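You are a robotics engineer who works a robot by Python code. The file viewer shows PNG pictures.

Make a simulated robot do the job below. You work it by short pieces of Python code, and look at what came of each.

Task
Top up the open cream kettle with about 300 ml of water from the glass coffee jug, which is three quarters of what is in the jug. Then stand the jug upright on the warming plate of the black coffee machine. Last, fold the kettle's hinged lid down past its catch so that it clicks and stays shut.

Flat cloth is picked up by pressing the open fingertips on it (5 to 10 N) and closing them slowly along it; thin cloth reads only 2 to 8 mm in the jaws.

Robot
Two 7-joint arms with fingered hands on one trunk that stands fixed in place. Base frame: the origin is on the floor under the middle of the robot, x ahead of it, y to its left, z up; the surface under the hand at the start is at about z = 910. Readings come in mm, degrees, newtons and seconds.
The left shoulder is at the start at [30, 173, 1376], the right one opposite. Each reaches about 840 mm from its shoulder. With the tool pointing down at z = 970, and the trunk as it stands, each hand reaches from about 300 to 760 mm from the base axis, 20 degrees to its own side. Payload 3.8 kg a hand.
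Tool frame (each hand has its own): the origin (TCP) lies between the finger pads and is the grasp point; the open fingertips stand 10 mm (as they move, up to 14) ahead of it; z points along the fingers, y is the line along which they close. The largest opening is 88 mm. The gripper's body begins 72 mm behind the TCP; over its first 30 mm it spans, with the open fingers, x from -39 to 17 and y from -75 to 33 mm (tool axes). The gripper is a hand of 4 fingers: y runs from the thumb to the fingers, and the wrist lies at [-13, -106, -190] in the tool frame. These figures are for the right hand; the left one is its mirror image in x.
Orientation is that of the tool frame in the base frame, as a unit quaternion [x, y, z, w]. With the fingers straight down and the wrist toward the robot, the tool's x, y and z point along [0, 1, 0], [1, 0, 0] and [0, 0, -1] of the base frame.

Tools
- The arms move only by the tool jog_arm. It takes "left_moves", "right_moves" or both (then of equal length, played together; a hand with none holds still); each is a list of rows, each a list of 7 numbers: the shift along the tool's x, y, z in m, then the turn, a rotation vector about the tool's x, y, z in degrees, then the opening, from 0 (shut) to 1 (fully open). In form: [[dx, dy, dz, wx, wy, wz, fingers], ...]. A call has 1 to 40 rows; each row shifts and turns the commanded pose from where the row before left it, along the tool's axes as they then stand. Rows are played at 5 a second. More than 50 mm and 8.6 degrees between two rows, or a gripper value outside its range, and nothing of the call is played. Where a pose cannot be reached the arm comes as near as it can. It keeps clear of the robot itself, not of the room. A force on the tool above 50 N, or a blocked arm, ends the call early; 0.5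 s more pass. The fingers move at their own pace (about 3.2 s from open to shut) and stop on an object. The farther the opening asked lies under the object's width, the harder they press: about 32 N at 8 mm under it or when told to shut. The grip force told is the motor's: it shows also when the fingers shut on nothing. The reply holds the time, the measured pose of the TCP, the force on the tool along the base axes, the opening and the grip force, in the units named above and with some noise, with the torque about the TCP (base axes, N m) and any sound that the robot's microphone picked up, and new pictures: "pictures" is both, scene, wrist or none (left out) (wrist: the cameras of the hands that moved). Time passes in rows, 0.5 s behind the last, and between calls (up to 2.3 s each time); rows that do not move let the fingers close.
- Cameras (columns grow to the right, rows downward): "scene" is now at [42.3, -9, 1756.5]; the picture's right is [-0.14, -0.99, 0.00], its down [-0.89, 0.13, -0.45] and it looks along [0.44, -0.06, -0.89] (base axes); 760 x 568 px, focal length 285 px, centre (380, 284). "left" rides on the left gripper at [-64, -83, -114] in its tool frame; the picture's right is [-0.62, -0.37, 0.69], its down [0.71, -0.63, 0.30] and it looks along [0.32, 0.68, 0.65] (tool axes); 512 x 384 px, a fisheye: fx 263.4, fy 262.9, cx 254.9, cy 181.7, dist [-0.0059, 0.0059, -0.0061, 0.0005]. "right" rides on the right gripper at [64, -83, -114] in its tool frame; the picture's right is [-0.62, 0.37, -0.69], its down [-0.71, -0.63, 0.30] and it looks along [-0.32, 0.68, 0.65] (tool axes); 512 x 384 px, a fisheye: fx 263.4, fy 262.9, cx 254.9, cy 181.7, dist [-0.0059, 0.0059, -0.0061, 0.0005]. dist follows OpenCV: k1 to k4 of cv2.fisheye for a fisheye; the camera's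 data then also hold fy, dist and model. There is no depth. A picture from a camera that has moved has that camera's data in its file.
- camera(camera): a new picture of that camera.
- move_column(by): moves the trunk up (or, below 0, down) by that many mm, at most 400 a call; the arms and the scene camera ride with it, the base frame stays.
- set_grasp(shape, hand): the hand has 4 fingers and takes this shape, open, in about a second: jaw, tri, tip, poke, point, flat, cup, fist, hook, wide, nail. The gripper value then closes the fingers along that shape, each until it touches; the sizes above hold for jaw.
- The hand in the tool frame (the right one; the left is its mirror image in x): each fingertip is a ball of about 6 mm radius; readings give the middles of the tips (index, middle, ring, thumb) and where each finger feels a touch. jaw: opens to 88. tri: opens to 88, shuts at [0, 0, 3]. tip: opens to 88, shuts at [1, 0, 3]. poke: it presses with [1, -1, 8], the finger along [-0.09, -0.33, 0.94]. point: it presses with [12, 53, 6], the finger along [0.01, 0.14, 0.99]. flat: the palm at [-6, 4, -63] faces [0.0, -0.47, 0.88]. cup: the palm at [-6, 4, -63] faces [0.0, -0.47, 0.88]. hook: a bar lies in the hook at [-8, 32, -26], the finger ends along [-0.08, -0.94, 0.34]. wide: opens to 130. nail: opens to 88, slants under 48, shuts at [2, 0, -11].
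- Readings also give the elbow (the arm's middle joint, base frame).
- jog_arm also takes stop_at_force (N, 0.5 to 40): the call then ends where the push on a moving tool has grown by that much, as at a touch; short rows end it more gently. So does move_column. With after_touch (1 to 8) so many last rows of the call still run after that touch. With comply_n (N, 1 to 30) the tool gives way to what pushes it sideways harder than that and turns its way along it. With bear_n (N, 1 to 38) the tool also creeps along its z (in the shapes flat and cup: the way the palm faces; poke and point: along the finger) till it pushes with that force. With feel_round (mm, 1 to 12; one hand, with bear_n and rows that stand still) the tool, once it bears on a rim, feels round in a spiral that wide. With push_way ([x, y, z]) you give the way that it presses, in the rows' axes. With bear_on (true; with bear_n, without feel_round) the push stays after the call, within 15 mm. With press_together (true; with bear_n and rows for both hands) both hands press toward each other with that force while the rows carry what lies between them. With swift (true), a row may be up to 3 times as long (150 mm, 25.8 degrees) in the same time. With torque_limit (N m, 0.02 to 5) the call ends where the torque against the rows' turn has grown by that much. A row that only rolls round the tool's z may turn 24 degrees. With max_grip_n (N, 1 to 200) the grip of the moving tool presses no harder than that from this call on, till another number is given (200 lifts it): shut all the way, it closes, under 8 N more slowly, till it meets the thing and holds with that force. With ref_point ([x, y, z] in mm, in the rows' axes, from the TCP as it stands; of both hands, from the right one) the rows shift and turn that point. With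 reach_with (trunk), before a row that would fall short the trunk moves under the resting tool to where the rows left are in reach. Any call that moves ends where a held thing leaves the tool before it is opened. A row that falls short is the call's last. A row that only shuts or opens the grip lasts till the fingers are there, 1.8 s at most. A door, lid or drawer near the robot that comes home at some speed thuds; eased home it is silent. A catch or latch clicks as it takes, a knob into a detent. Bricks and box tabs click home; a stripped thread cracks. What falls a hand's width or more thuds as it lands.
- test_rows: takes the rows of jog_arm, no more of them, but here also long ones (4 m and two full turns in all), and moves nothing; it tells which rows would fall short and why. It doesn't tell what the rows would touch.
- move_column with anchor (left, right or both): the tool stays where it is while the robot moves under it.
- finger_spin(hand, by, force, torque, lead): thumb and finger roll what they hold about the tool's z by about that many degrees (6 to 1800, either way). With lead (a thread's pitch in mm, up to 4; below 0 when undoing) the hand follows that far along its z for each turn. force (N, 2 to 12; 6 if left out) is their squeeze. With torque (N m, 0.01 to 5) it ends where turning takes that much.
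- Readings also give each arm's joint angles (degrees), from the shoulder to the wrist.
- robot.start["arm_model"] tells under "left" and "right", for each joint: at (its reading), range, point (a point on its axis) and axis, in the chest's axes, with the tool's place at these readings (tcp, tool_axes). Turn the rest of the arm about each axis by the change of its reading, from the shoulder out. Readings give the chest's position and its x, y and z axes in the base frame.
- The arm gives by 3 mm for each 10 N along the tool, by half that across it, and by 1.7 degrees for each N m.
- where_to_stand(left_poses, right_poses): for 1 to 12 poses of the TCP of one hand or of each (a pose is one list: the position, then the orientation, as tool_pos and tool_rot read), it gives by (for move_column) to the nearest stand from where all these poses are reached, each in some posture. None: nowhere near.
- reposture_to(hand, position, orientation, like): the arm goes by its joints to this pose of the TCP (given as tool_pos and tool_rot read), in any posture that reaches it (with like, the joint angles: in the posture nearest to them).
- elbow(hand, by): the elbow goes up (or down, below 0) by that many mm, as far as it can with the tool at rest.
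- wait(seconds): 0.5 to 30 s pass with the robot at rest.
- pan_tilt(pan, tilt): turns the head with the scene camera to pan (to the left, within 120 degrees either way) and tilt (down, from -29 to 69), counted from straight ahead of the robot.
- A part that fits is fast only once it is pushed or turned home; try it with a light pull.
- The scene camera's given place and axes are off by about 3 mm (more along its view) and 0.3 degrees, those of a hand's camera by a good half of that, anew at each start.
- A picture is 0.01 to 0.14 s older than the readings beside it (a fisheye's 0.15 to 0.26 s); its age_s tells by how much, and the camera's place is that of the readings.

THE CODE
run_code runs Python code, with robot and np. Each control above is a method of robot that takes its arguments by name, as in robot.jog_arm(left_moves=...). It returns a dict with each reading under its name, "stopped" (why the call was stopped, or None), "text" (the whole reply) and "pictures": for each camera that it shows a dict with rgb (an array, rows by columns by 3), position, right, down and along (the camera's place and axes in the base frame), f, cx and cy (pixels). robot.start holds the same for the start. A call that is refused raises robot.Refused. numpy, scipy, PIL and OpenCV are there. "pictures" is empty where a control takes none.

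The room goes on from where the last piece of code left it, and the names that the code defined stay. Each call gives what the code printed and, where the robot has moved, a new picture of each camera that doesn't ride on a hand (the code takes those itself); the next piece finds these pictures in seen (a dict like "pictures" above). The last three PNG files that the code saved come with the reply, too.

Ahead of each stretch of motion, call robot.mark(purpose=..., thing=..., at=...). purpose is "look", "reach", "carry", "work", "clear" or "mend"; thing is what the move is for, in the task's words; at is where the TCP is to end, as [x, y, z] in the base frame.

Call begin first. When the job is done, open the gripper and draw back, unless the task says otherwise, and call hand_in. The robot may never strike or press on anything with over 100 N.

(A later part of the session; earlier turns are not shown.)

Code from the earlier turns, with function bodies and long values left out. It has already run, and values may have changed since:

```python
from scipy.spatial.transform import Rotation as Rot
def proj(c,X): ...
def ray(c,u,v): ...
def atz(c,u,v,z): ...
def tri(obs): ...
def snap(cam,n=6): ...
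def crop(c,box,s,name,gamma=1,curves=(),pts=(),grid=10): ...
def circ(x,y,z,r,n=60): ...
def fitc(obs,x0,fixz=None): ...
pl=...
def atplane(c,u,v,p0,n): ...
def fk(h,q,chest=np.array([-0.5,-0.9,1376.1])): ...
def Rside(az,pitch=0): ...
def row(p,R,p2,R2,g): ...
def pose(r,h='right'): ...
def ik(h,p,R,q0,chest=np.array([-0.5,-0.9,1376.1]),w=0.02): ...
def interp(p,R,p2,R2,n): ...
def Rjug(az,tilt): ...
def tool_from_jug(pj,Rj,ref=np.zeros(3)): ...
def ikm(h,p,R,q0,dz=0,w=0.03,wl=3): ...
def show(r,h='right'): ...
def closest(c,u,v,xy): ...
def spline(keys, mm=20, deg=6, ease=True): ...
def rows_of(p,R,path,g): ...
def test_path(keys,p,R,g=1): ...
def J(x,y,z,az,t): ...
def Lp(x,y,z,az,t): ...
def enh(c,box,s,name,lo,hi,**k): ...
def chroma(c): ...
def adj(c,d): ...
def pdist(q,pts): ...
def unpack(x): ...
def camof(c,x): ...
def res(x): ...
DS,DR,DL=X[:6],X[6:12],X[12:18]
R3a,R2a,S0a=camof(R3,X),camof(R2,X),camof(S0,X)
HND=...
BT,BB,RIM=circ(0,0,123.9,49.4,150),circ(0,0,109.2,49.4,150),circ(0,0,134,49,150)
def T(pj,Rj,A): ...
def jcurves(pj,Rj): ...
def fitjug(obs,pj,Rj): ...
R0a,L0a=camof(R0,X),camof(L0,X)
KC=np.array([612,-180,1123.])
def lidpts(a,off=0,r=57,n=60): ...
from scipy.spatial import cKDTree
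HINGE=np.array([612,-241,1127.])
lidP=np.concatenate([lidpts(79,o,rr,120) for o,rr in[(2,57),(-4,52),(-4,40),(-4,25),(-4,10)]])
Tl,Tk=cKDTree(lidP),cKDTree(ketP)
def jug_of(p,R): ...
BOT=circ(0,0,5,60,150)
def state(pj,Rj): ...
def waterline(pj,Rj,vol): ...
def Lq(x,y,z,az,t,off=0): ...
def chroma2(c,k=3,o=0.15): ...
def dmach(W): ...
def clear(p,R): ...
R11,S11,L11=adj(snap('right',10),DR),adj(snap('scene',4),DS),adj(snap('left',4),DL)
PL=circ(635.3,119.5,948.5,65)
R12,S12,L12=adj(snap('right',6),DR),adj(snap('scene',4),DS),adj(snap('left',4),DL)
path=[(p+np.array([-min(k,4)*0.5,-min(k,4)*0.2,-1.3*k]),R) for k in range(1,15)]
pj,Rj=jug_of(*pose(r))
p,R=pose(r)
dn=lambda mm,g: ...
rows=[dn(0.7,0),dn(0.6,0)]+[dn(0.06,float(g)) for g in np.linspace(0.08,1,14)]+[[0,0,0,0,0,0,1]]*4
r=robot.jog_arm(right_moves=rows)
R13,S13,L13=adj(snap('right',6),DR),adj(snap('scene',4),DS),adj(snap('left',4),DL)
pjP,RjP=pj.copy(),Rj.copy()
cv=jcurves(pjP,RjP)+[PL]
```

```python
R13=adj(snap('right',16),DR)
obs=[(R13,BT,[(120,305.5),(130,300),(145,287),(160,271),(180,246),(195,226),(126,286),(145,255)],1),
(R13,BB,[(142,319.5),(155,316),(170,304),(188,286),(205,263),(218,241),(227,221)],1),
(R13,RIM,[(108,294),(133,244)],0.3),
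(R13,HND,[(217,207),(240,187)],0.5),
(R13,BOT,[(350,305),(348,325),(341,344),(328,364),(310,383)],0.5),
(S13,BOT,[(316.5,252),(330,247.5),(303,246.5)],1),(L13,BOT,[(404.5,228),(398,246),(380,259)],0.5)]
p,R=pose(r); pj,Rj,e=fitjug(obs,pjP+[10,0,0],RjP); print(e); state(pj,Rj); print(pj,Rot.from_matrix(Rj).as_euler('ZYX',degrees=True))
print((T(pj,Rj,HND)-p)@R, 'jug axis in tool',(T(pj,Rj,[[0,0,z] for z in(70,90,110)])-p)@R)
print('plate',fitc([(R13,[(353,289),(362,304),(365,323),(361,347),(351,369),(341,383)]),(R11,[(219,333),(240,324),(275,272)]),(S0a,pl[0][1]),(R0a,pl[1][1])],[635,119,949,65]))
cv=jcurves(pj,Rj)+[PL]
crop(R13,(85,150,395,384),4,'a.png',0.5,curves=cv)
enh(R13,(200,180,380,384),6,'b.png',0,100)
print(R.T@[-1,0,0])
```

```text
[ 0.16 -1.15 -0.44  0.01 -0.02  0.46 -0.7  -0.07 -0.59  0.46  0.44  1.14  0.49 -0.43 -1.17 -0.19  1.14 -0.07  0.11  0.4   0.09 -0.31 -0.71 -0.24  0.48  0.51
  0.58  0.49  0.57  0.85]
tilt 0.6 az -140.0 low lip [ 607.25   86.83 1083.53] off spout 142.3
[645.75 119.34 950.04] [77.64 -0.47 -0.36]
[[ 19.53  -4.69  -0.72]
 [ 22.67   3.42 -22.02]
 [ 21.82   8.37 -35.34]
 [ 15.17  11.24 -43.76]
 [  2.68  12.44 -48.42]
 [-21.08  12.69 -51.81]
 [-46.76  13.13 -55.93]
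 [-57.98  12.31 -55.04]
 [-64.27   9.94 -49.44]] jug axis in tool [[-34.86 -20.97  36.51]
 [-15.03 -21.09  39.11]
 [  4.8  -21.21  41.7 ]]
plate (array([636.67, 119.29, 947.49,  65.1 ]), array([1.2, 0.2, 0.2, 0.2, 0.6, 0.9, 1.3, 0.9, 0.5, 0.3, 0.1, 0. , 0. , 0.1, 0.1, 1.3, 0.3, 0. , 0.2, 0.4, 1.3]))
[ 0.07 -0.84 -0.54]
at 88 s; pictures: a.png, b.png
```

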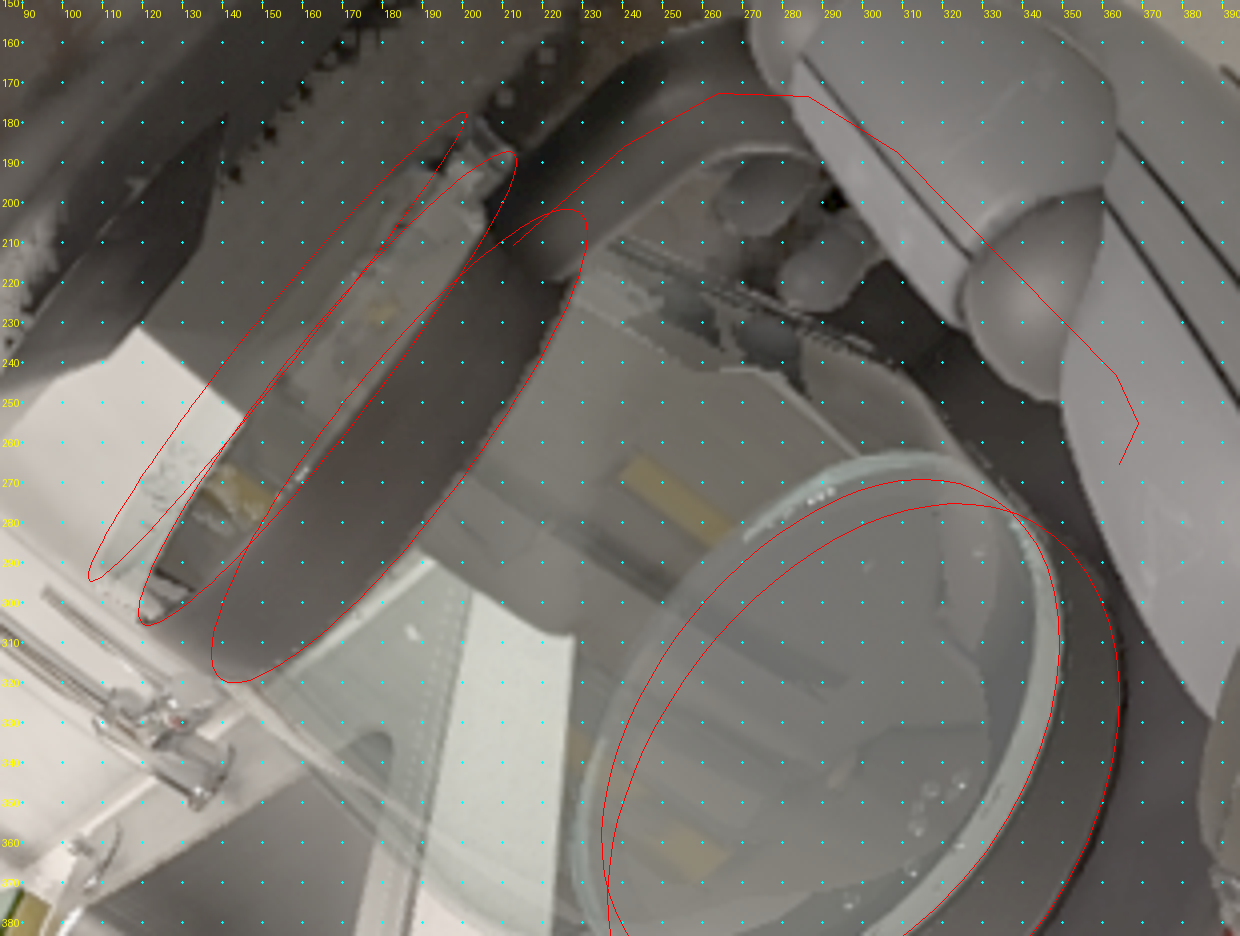

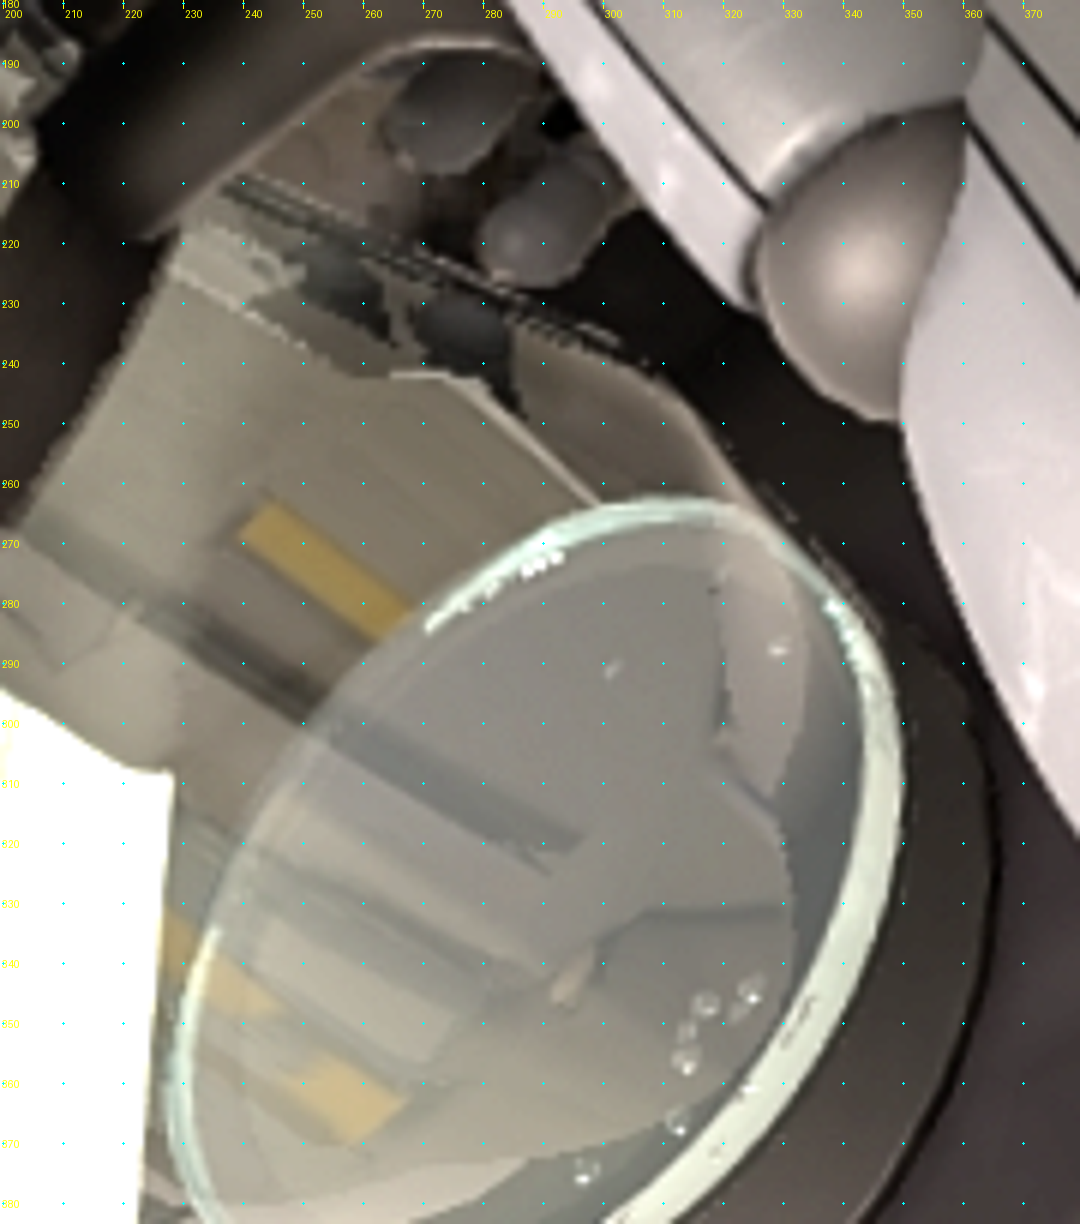

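```python
print('knob top',tri([(S0a,442,176.7),(R0a,191,120.5)]),atplane(S0a,442,176.7,KC,[1,0,0]),atplane(R0a,191,120.5,KC,[1,0,0]),atplane(R2a,242,2,KC,[1,0,0]))
PN=np.array([0,-0.47,0.88]); PN/=np.linalg.norm(PN); PF=np.array([0,PN[2],-PN[1]]); CP=np.array([-6,4,-63.])+16*PF+[-6,0,0]
KR,KH=71,29
def lidpose(a,gap=0,shift=0):
    a=np.radians(a); e=np.array([0,np.cos(a),np.sin(a)]); nn=np.array([0,-np.sin(a),np.cos(a)])
    Rw=np.c_[e,[1,0,0],-nn]@np.c_[[1,0,0],PF,PN].T
    return HINGE+(KR+shift)*e+(KH+gap)*nn-Rw@CP,Rw
p,R=pose(r)
out=spline([(p,R),(p+R@[0,7,-7],R),(p+R@[0,12,-25],R),(p+R@[6,14,-62],R)],9,5)
p1,R1_=out[-1]
Lpre=lidpose(79,22)
mid=interp(p1,R1_,*Lpre,6)
keys=[(p1,R1_),(np.array([612,8,1150.]),mid[1][1]),(np.array([615,-55,1262.]),mid[2][1]),(np.array([620,-165,1292.]),mid[3][1]),(np.array([622,-226,1262.]),mid[4][1]),Lpre]
over=spline(keys,26,5); print(Lpre[0],len(out),len(over))
HP=np.array([CP+a*PF+[b,0,0]-c*PN for a in range(-70,95,10) for b in range(-27,54,10) for c in(-5,25)]+[[64+a,-83+b,-114+c] for a in(-18,18) for b in(-18,18) for c in(-18,18)])
knobP=np.concatenate([lidpts(79,o,12)+12*np.array([0,.19,.98]) for o in(10,20,29)]); Tn=cKDTree(np.r_[knobP,lidP])
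q=np.array(r['right_joint angles'])
arc=[lidpose(a) for a in(79,60,40,20,0,-5)]
for a,B in out[-1:]+over+arc:
    q,e,pts=ikm('right',a,B,q,0,w=0.1); W=T(a,B,HP)
    print(a.round(),q.round(),round(e,1),'elb',pts[3].round(),'wr',pts[5].round(),np.array([Tn.query(W)[0].min(),Tk.query(W)[0].min(),dmach(W)[0]]).round())
print(test_path(out[-1:]+over+arc,p,R,1))
```

```text
knob top (array([ 605.25, -253.42, 1210.82]), [1.0, 1.0]) [ 612.   -256.71 1202.92] [ 612.   -253.31 1205.36] [ 612.   -256.29 1192.6 ]
[ 622.15 -218.83 1207.24] 9 20
[ 618.   13. 1047.] [ 13. 101.  10.  69. -37. -76.  74.] 0.0 elb [ 333. -205. 1266.] wr [ 428.  -85. 1008.] [169.  43.  83.]
[ 617.   13. 1057.] [ 13.  98.  10.  73. -36. -76.  73.] 0.0 elb [ 336. -209. 1278.] wr [ 427.  -86. 1020.] [165.  45.  79.]
[ 616.   13. 1078.] [ 13.  94.  10.  79. -35. -76.  71.] 0.0 elb [ 342. -217. 1302.] wr [ 426.  -88. 1044.] [159.  31.  76.]
[ 614.   12. 1104.] [ 12.  88.  10.  85. -33. -76.  68.] 0.0 elb [ 346. -225. 1331.] wr [ 424.  -92. 1074.] [153.  30.  75.]
[ 612.   10. 1129.] [ 12.  83.  11.  91. -31. -75.  66.] 0.0 elb [ 348. -232. 1359.] wr [ 424.  -95. 1103.] [148.  30.  76.]
[ 612.    8. 1153.] [ 11.  79.  11.  95. -30. -74.  65.] 0.0 elb [ 347. -238. 1385.] wr [ 424.  -99. 1131.] [143.  28.  78.]
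[ 612.    2. 1179.] [ 11.  74.  11.  99. -29. -73.  64.] 0.0 elb [ 344. -246. 1411.] wr [ 424. -106. 1158.] [135.  27.  85.]
[ 613.   -9. 1205.] [ 12.  69.  12. 103. -28. -71.  64.] 0.0 elb [ 337. -256. 1437.] wr [ 425. -118. 1186.] [124.  44.  95.]
[ 613.  -24. 1229.] [ 12.  64.  12. 106. -29. -69.  65.] 0.0 elb [ 328. -267. 1462.] wr [ 426. -133. 1212.] [109.  68. 110.]
[ 614.  -40. 1250.] [ 13.  59.  12. 108. -29. -67.  67.] 0.0 elb [ 318. -278. 1481.] wr [ 427. -150. 1233.] [ 93.  88. 127.]
[ 615.  -57. 1263.] [ 15.  56.  11. 109. -31. -65.  68.] 0.0 elb [ 309. -288. 1495.] wr [ 428. -167. 1248.] [ 75. 101. 144.]
[ 616.  -77. 1273.] [ 16.  53.  11. 109. -33. -64.  71.] 0.0 elb [ 299. -298. 1506.] wr [ 429. -188. 1259.] [ 54. 111. 166.]
[ 617. -103. 1282.] [ 18.  51.  10. 109. -37. -62.  74.] 0.0 elb [ 289. -310. 1516.] wr [ 430. -214. 1270.] [ 31. 121. 192.]
[ 619. -130. 1288.] [ 21.  48.   9. 109. -41. -60.  77.] 0.0 elb [ 278. -322. 1523.] wr [ 432. -242. 1278.] [ 15. 128. 220.]
[ 620. -156. 1292.] [ 23.  47.   8. 107. -45. -58.  81.] 0.0 elb [ 270. -331. 1527.] wr [ 434. -269. 1284.] [ 18. 133. 247.]
[ 621. -182. 1290.] [ 25.  46.   7. 105. -50. -57.  84.] 0.0 elb [ 264. -341. 1526.] wr [ 435. -296. 1284.] [ 22. 132. 274.]
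[ 621. -211. 1278.] [ 27.  47.   5. 102. -55. -57.  88.] 0.0 elb [ 262. -351. 1518.] wr [ 436. -326. 1276.] [ 34. 126. 302.]
[ 622. -226. 1263.] [ 29.  49.   4.  99. -58. -58.  89.] 0.0 elb [ 264. -356. 1508.] wr [ 437. -342. 1264.] [ 34. 118. 315.]
[ 622. -225. 1242.] [ 29.  51.   3.  98. -59. -58.  88.] 0.0 elb [ 270. -356. 1495.] wr [ 438. -342. 1247.] [ 29. 100. 311.]
[ 622. -222. 1220.] [ 29.  54.   3.  97. -59. -58.  86.] 0.0 elb [ 278. -355. 1480.] wr [ 439. -340. 1228.] [ 22.  81. 304.]
[ 622. -219. 1207.] [ 29.  56.   3.  96. -58. -59.  84.] 0.0 elb [ 282. -354. 1472.] wr [ 439. -337. 1217.] [ 17.  69. 298.]
[ 622. -197. 1203.] [ 27.  57.   3.  97. -55. -59.  81.] 0.0 elb [ 287. -347. 1469.] wr [ 439. -315. 1213.] [  4.  55. 276.]
[ 622. -175. 1185.] [ 19.  54.  -2. 101. -45. -54.  62.] 0.0 elb [ 297. -315. 1494.] wr [ 439. -283. 1232.] [  1.  54. 233.]
[ 622. -159. 1159.] [  8.  55. -10. 104. -31. -51.  41.] 0.0 elb [ 309. -269. 1509.] wr [ 439. -244. 1240.] [  1.  51. 185.]
[ 622. -153. 1129.] [ -4.  59. -19. 105. -16. -50.  23.] 0.0 elb [ 322. -212. 1510.] wr [ 439. -205. 1235.] [  6.  42. 150.]
[ 622. -158. 1099.] [-15.  66. -28. 103.   0. -51.   6.] 0.0 elb [ 330. -150. 1494.] wr [ 439. -171. 1216.] [ 29.  27. 134.]
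[ 622. -161. 1091.] [-17.  68. -30. 103.   4. -51.   2.] 0.0 elb [ 331. -135. 1488.] wr [ 439. -163. 1210.] [ 34.  16. 132.]
every row is in reach
at 88 s; pictures: scene
```

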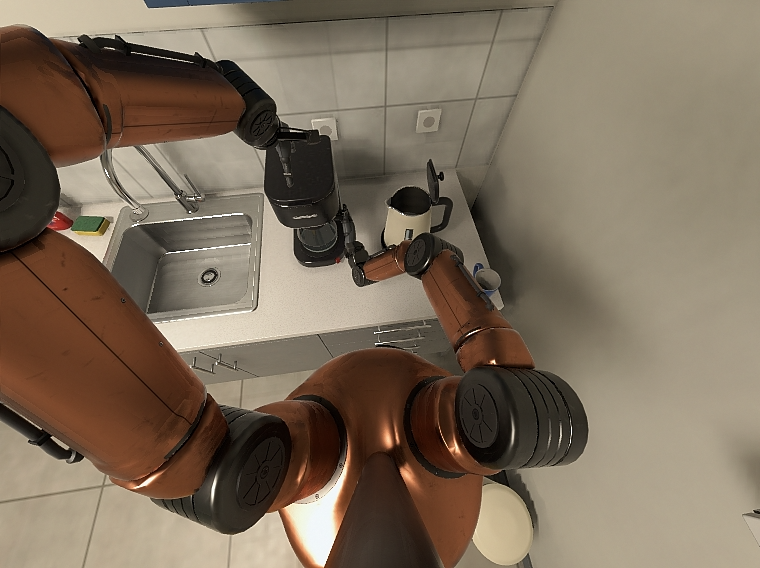

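```python
robot.mark(purpose='clear',thing='glass coffee jug',at=[float(v) for v in p1])
r=robot.jog_arm(right_moves=rows_of(p,R,out,1)); show(r)
robot.mark(purpose='reach',thing="kettle's hinged lid",at=[float(v) for v in Lpre[0]])
r=robot.set_grasp(shape='flat',hand='right'); show(r)
R14,S14,L14=adj(snap('right',10),DR),adj(snap('scene',4),DS),adj(snap('left',4),DL)
cv=jcurves(pj,Rj)+[PL]
crop(R14,(45,50,395,384),3,'a.png',0.5,curves=cv,grid=20)
crop(S14,(285,185,400,280),11,'b.png',0.6,curves=cv[3:],grid=5)
p,R=pose(r)
crop(L14,(325,100,512,290),6,'c.png',0.6,curves=cv[3:]+[T(p,R,[CP-70*PF,CP+80*PF])],pts=[p+R@CP])
```

```text
{'stopped': None, 't': 89.9, 'right_tool_pos': [619.9, 13.7, 1046.0], 'right_tool_rot': [0.577, 0.312, 0.663, -0.361], 'right_force': [-0.6, -0.9, 0.6], 'right_ft_torque': [0.01, 0.01, -0.05], 'right_opening': 40.0, 'right_grip_force': 0.1, 'right_shape': 'hook', 'right_fingertips': [[5.9, 27.6, -14.4], [-9.3, 30.9, -8.5], [-23.0, 25.5, -13.4], [41.1, 40.7, -35.0]], 'right_joint angles': [13.8, 100.1, 10.3, 70.3, -36.7, -75.8, 73.5], 'right_elbow': [335.5, -205.1, 1263.6], "right joints allow a turn about the tool's z of": [140.0, -40.0], 'trunk travel left (down, up)': [-380.0, 210.0], 'chest position': [-0.0, 0.4, 1373.3], 'head pan, tilt': [-8.2, 63.5]}
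{'stopped': None, 't': 90.8, 'right_tool_pos': [619.9, 14.0, 1045.7], 'right_tool_rot': [0.577, 0.312, 0.663, -0.361], 'right_force': [0.1, -0.7, -0.2], 'right_ft_torque': [0.04, 0.01, 0.02], 'right_opening': 80.9, 'right_grip_force': 0.1, 'right_shape': 'flat', 'right_fingertips': [[10.2, 79.3, -19.3], [-8.6, 84.9, -12.0], [-27.2, 77.9, -16.2], [34.9, 47.1, -39.2]], 'right_joint angles': [13.8, 100.1, 10.3, 70.2, -36.8, -75.7, 73.5], 'right_elbow': [335.5, -205.1, 1263.6], 'trunk travel left (down, up)': [-380.0, 210.0], 'chest position': [0.1, 0.4, 1373.3], 'head pan, tilt': [-8.2, 63.5]}
at 91 s; pictures: scene, a.png, b.png, c.png
```

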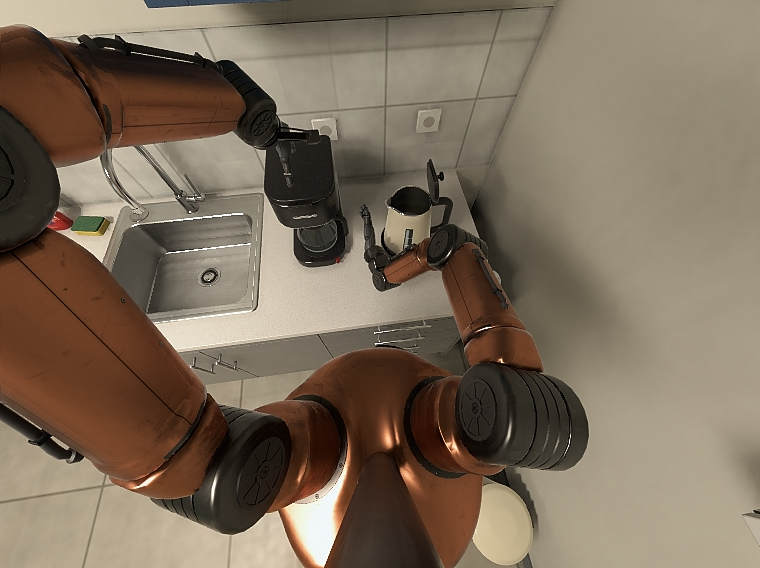

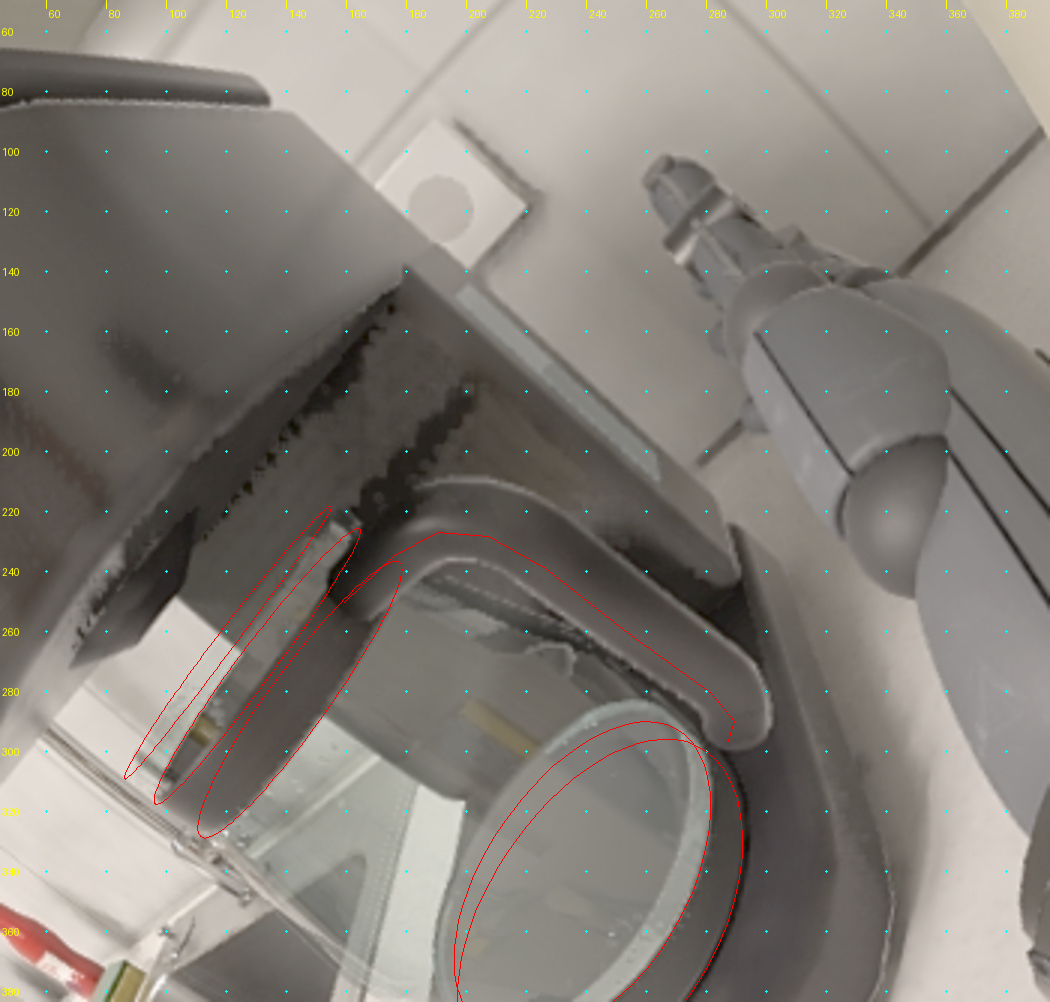

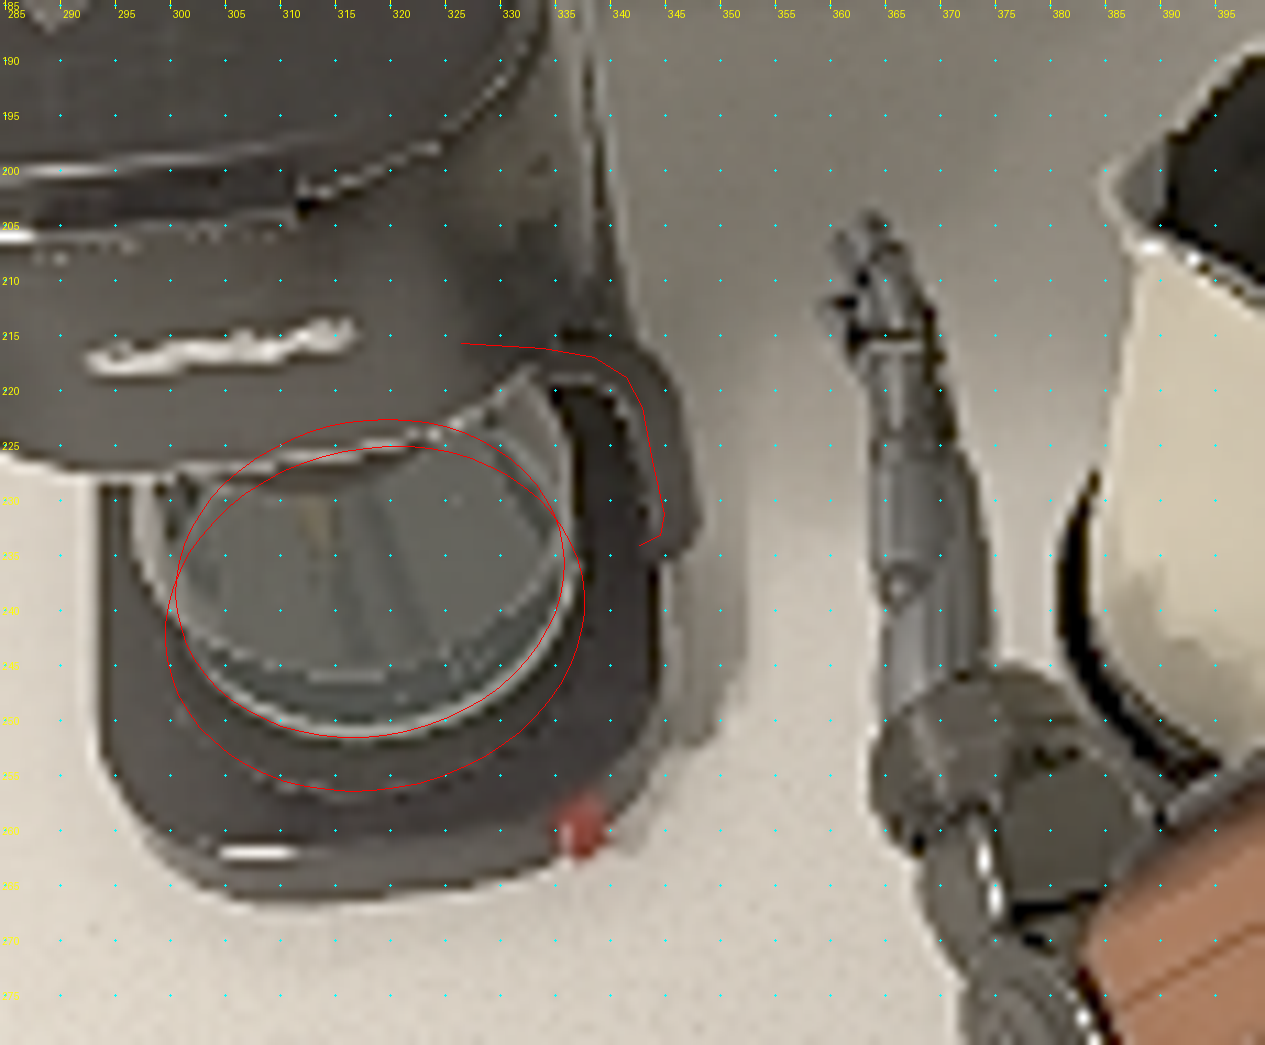

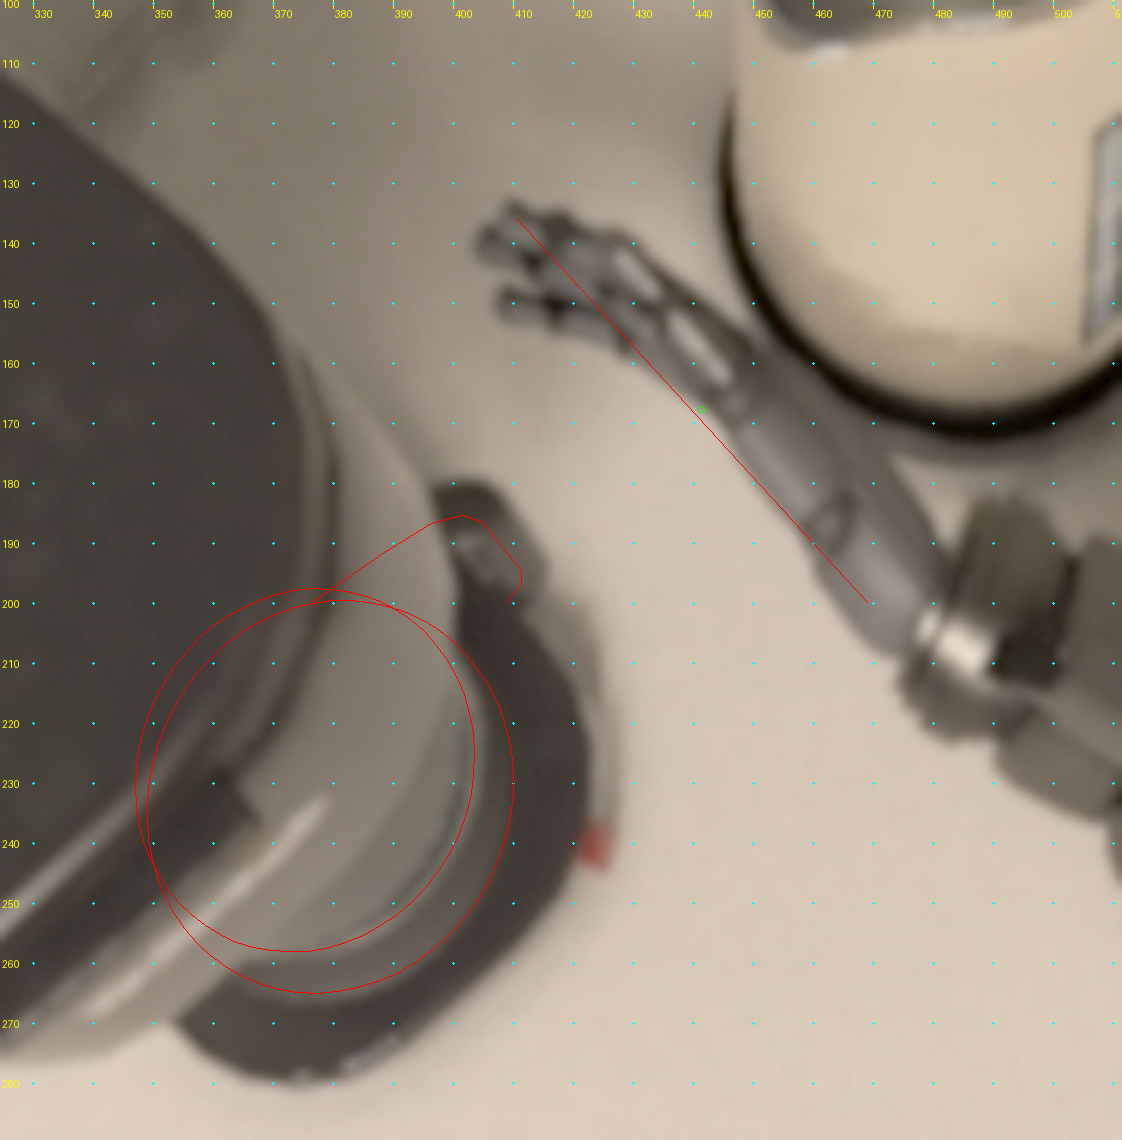

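```python
CP=np.array([-6,4,-63.])+10*PF+[-6,0,0]; KR,KH=72,29
Lpre=lidpose(79,20); p,R=pose(r); mid=interp(p,R,*Lpre,6)
keys=[(p,R),(np.array([610,16,1150.]),mid[1][1]),(np.array([615,-45,1275.]),mid[2][1]),(np.array([622,-160,1312.]),mid[3][1]),(np.array([627,-226,1272.]),mid[4][1]),Lpre]
over=spline(keys,30,5)
print(len(over),np.min([[Tn.query(T(a,B,HP))[0].min(),Tk.query(T(a,B,HP))[0].min()] for a,B in over],0))
rows=rows_of(p,R,over,1); t=robot.test_rows(right_moves=rows+rows_of(*Lpre,[lidpose(a) for a in(79,60,40,20,0,-5)],1))['text']; print(t)
if t.startswith('every'):
    robot.mark(purpose='reach',thing="kettle's hinged lid",at=[float(v) for v in Lpre[0]])
    r=robot.jog_arm(right_moves=rows); show(r)
    R15,S15,L15=adj(snap('right',6),DR),adj(snap('scene',4),DS),adj(snap('left',4),DL)
    p,R=pose(r); print('palm',p+R@CP)
    def knob(a): return lidpts(a,KH-2,11)+(KR-59)*np.array([0,np.cos(np.radians(a)),np.sin(np.radians(a))])
    cv=[circ(*KC,57),lidpts(79,2),knob(79)]
    crop(R15,(130,80,430,384),4,'a.png',0.5,curves=cv,grid=20,pts=[p+R@CP])
    crop(S15,(370,140,500,270),8,'b.png',0.6,curves=cv,pts=[p+R@CP])
```

```text
19 [15.21 32.68]
every row is in reach
right fingertips at the last pose, as now bent (base frame): [[688.0, -145.0, 1145.0], [696.0, -165.0, 1143.0], [688.0, -182.0, 1145.0], [650.0, -120.0, 1145.0]]
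{'stopped': None, 't': 95.1, 'right_tool_pos': [625.3, -219.3, 1209.7], 'right_tool_rot': [0.64, 0.42, 0.57, -0.299], 'right_force': [0.0, 0.1, 1.2], 'right_ft_torque': [-0.02, 0.01, -0.01], 'right_opening': 0.3, 'right_grip_force': 0.0, 'right_shape': 'flat', 'right_fingertips': [[9.9, 80.5, -21.2], [-9.0, 88.7, -16.1], [-28.0, 81.9, -20.3], [34.4, 46.9, -38.7]], 'right_joint angles': [31.3, 55.5, 6.7, 96.1, -58.8, -56.3, 82.5], 'right_elbow': [280.0, -364.1, 1468.7], "right joints allow a turn about the tool's z of": [40.0, -90.0], 'trunk travel left (down, up)': [-380.0, 210.0], 'chest position': [-0.1, 0.5, 1373.8], 'head pan, tilt': [-8.2, 63.5]}
palm [ 608.71 -277.87 1209.17]
at 95 s; pictures: scene, a.png, b.png
```

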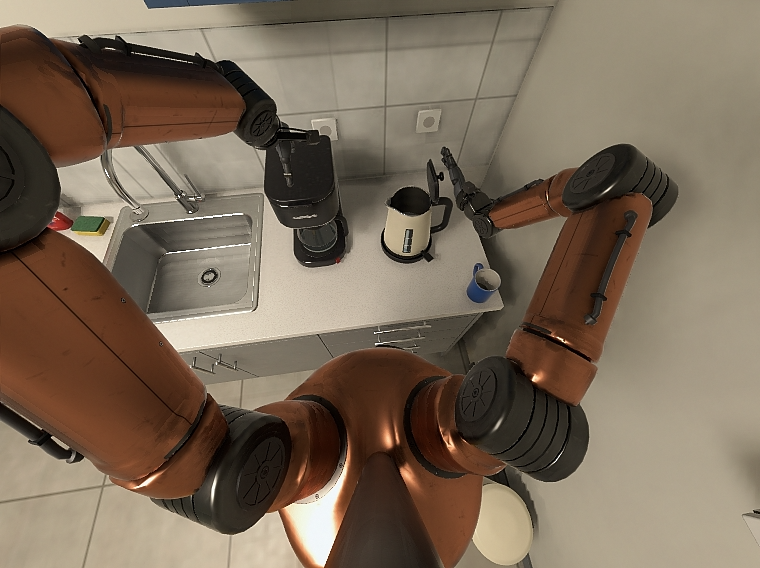

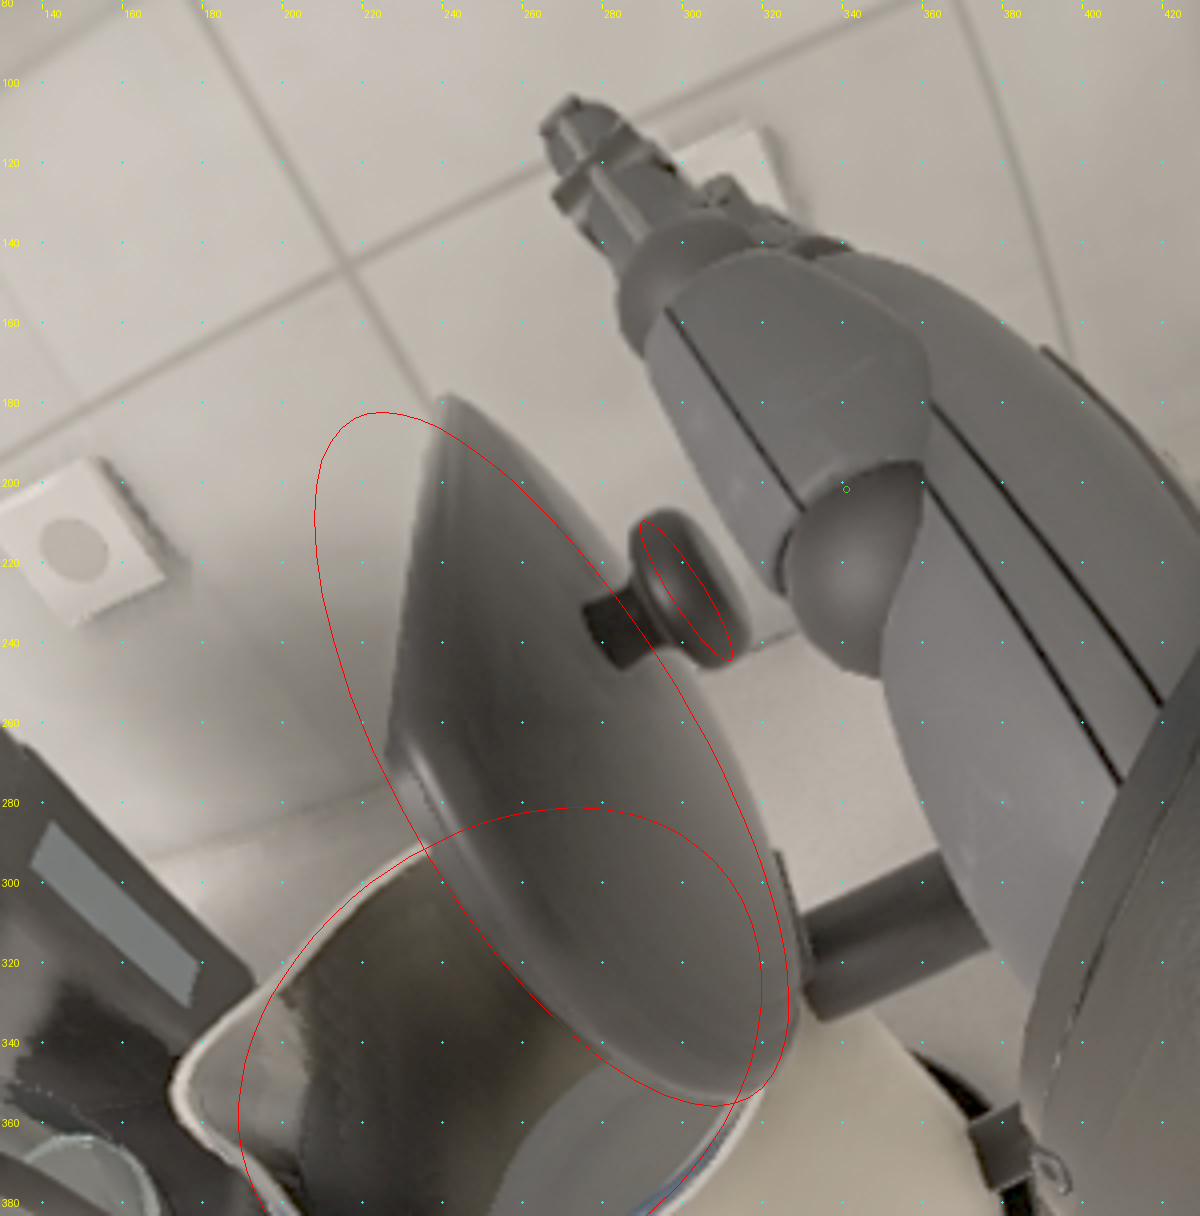

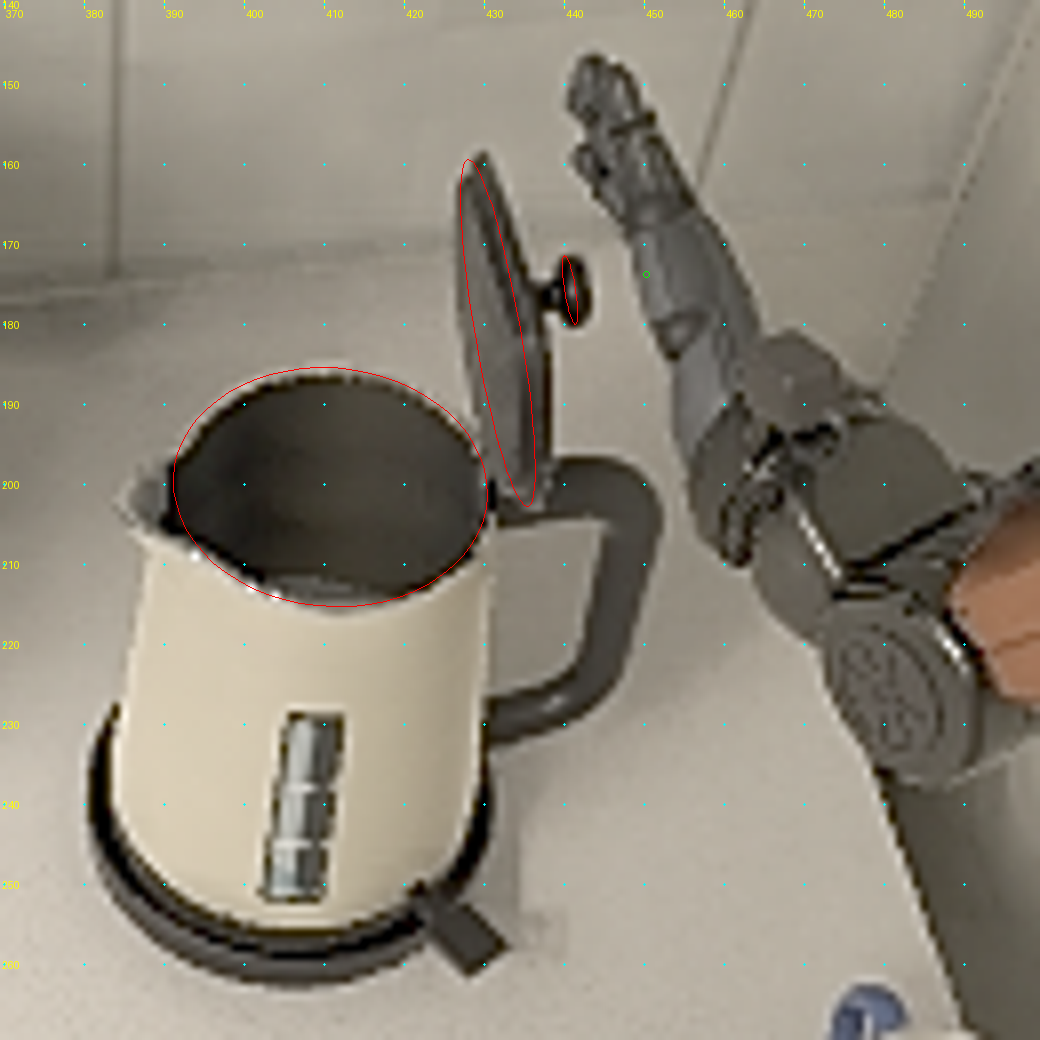

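```python
p,R=pose(r)
path=interp(p,R,*lidpose(79),5)+[lidpose(a) for a in list(np.linspace(79,11,20)[1:])+list(np.arange(9.5,-3.1,-1.25))]
robot.mark(purpose='work',thing="fold the kettle's hinged lid down",at=[float(v) for v in lidpose(0)[0]])
r=robot.jog_arm(right_moves=rows_of(p,R,path,1),stop_at_force=6); print(len(path)); show(r)
def lidang(r):
    p,R=pose(r); v=p+R@CP-HINGE; return np.degrees(np.arctan2(v[2],v[1])-np.arctan2(KH,KR)),p+R@CP
a,_=lidang(r); print(a,_)
R16,S16,L16=adj(snap('right',6),DR),adj(snap('scene',4),DS),adj(snap('left',4),DL)
cv=[circ(*KC,57),lidpts(0,2),knob(0)]
crop(R16,(170,110,430,384),4,'a.png',0.5,curves=cv,grid=20)
crop(S16,(360,150,490,280),8,'b.png',0.6,curves=cv)
crop(L16,(412,0,512,185),6,'c.png',0.6,curves=cv)
```

```text
35
{'stopped': None, 't': 102.9, 'right_tool_pos': [629.9, -155.0, 1093.3], 'right_tool_rot': [0.678, 0.693, 0.157, 0.187], 'right_force': [-0.4, 0.5, -0.1], 'right_ft_torque': [0.04, 0.0, 0.02], 'right_opening': 0.3, 'right_grip_force': 0.0, 'right_shape': 'flat', 'right_fingertips': [[9.9, 80.5, -21.2], [-9.0, 88.7, -16.1], [-28.0, 81.9, -20.3], [34.4, 46.9, -38.7]], 'right_joint angles': [-12.9, 65.6, -24.2, 101.8, 2.5, -49.5, -1.7], 'right_elbow': [330.9, -156.9, 1488.6], "right joints allow a turn about the tool's z of": [330.0, -340.0], 'trunk travel left (down, up)': [-380.0, 210.0], 'chest position': [0.3, 0.5, 1372.9], 'head pan, tilt': [-8.2, 63.5], 'heard': 'click'}
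-4.362041854550033 [ 613.79 -164.49 1151.23]
at 103 s; pictures: scene, a.png, b.png, c.png
```

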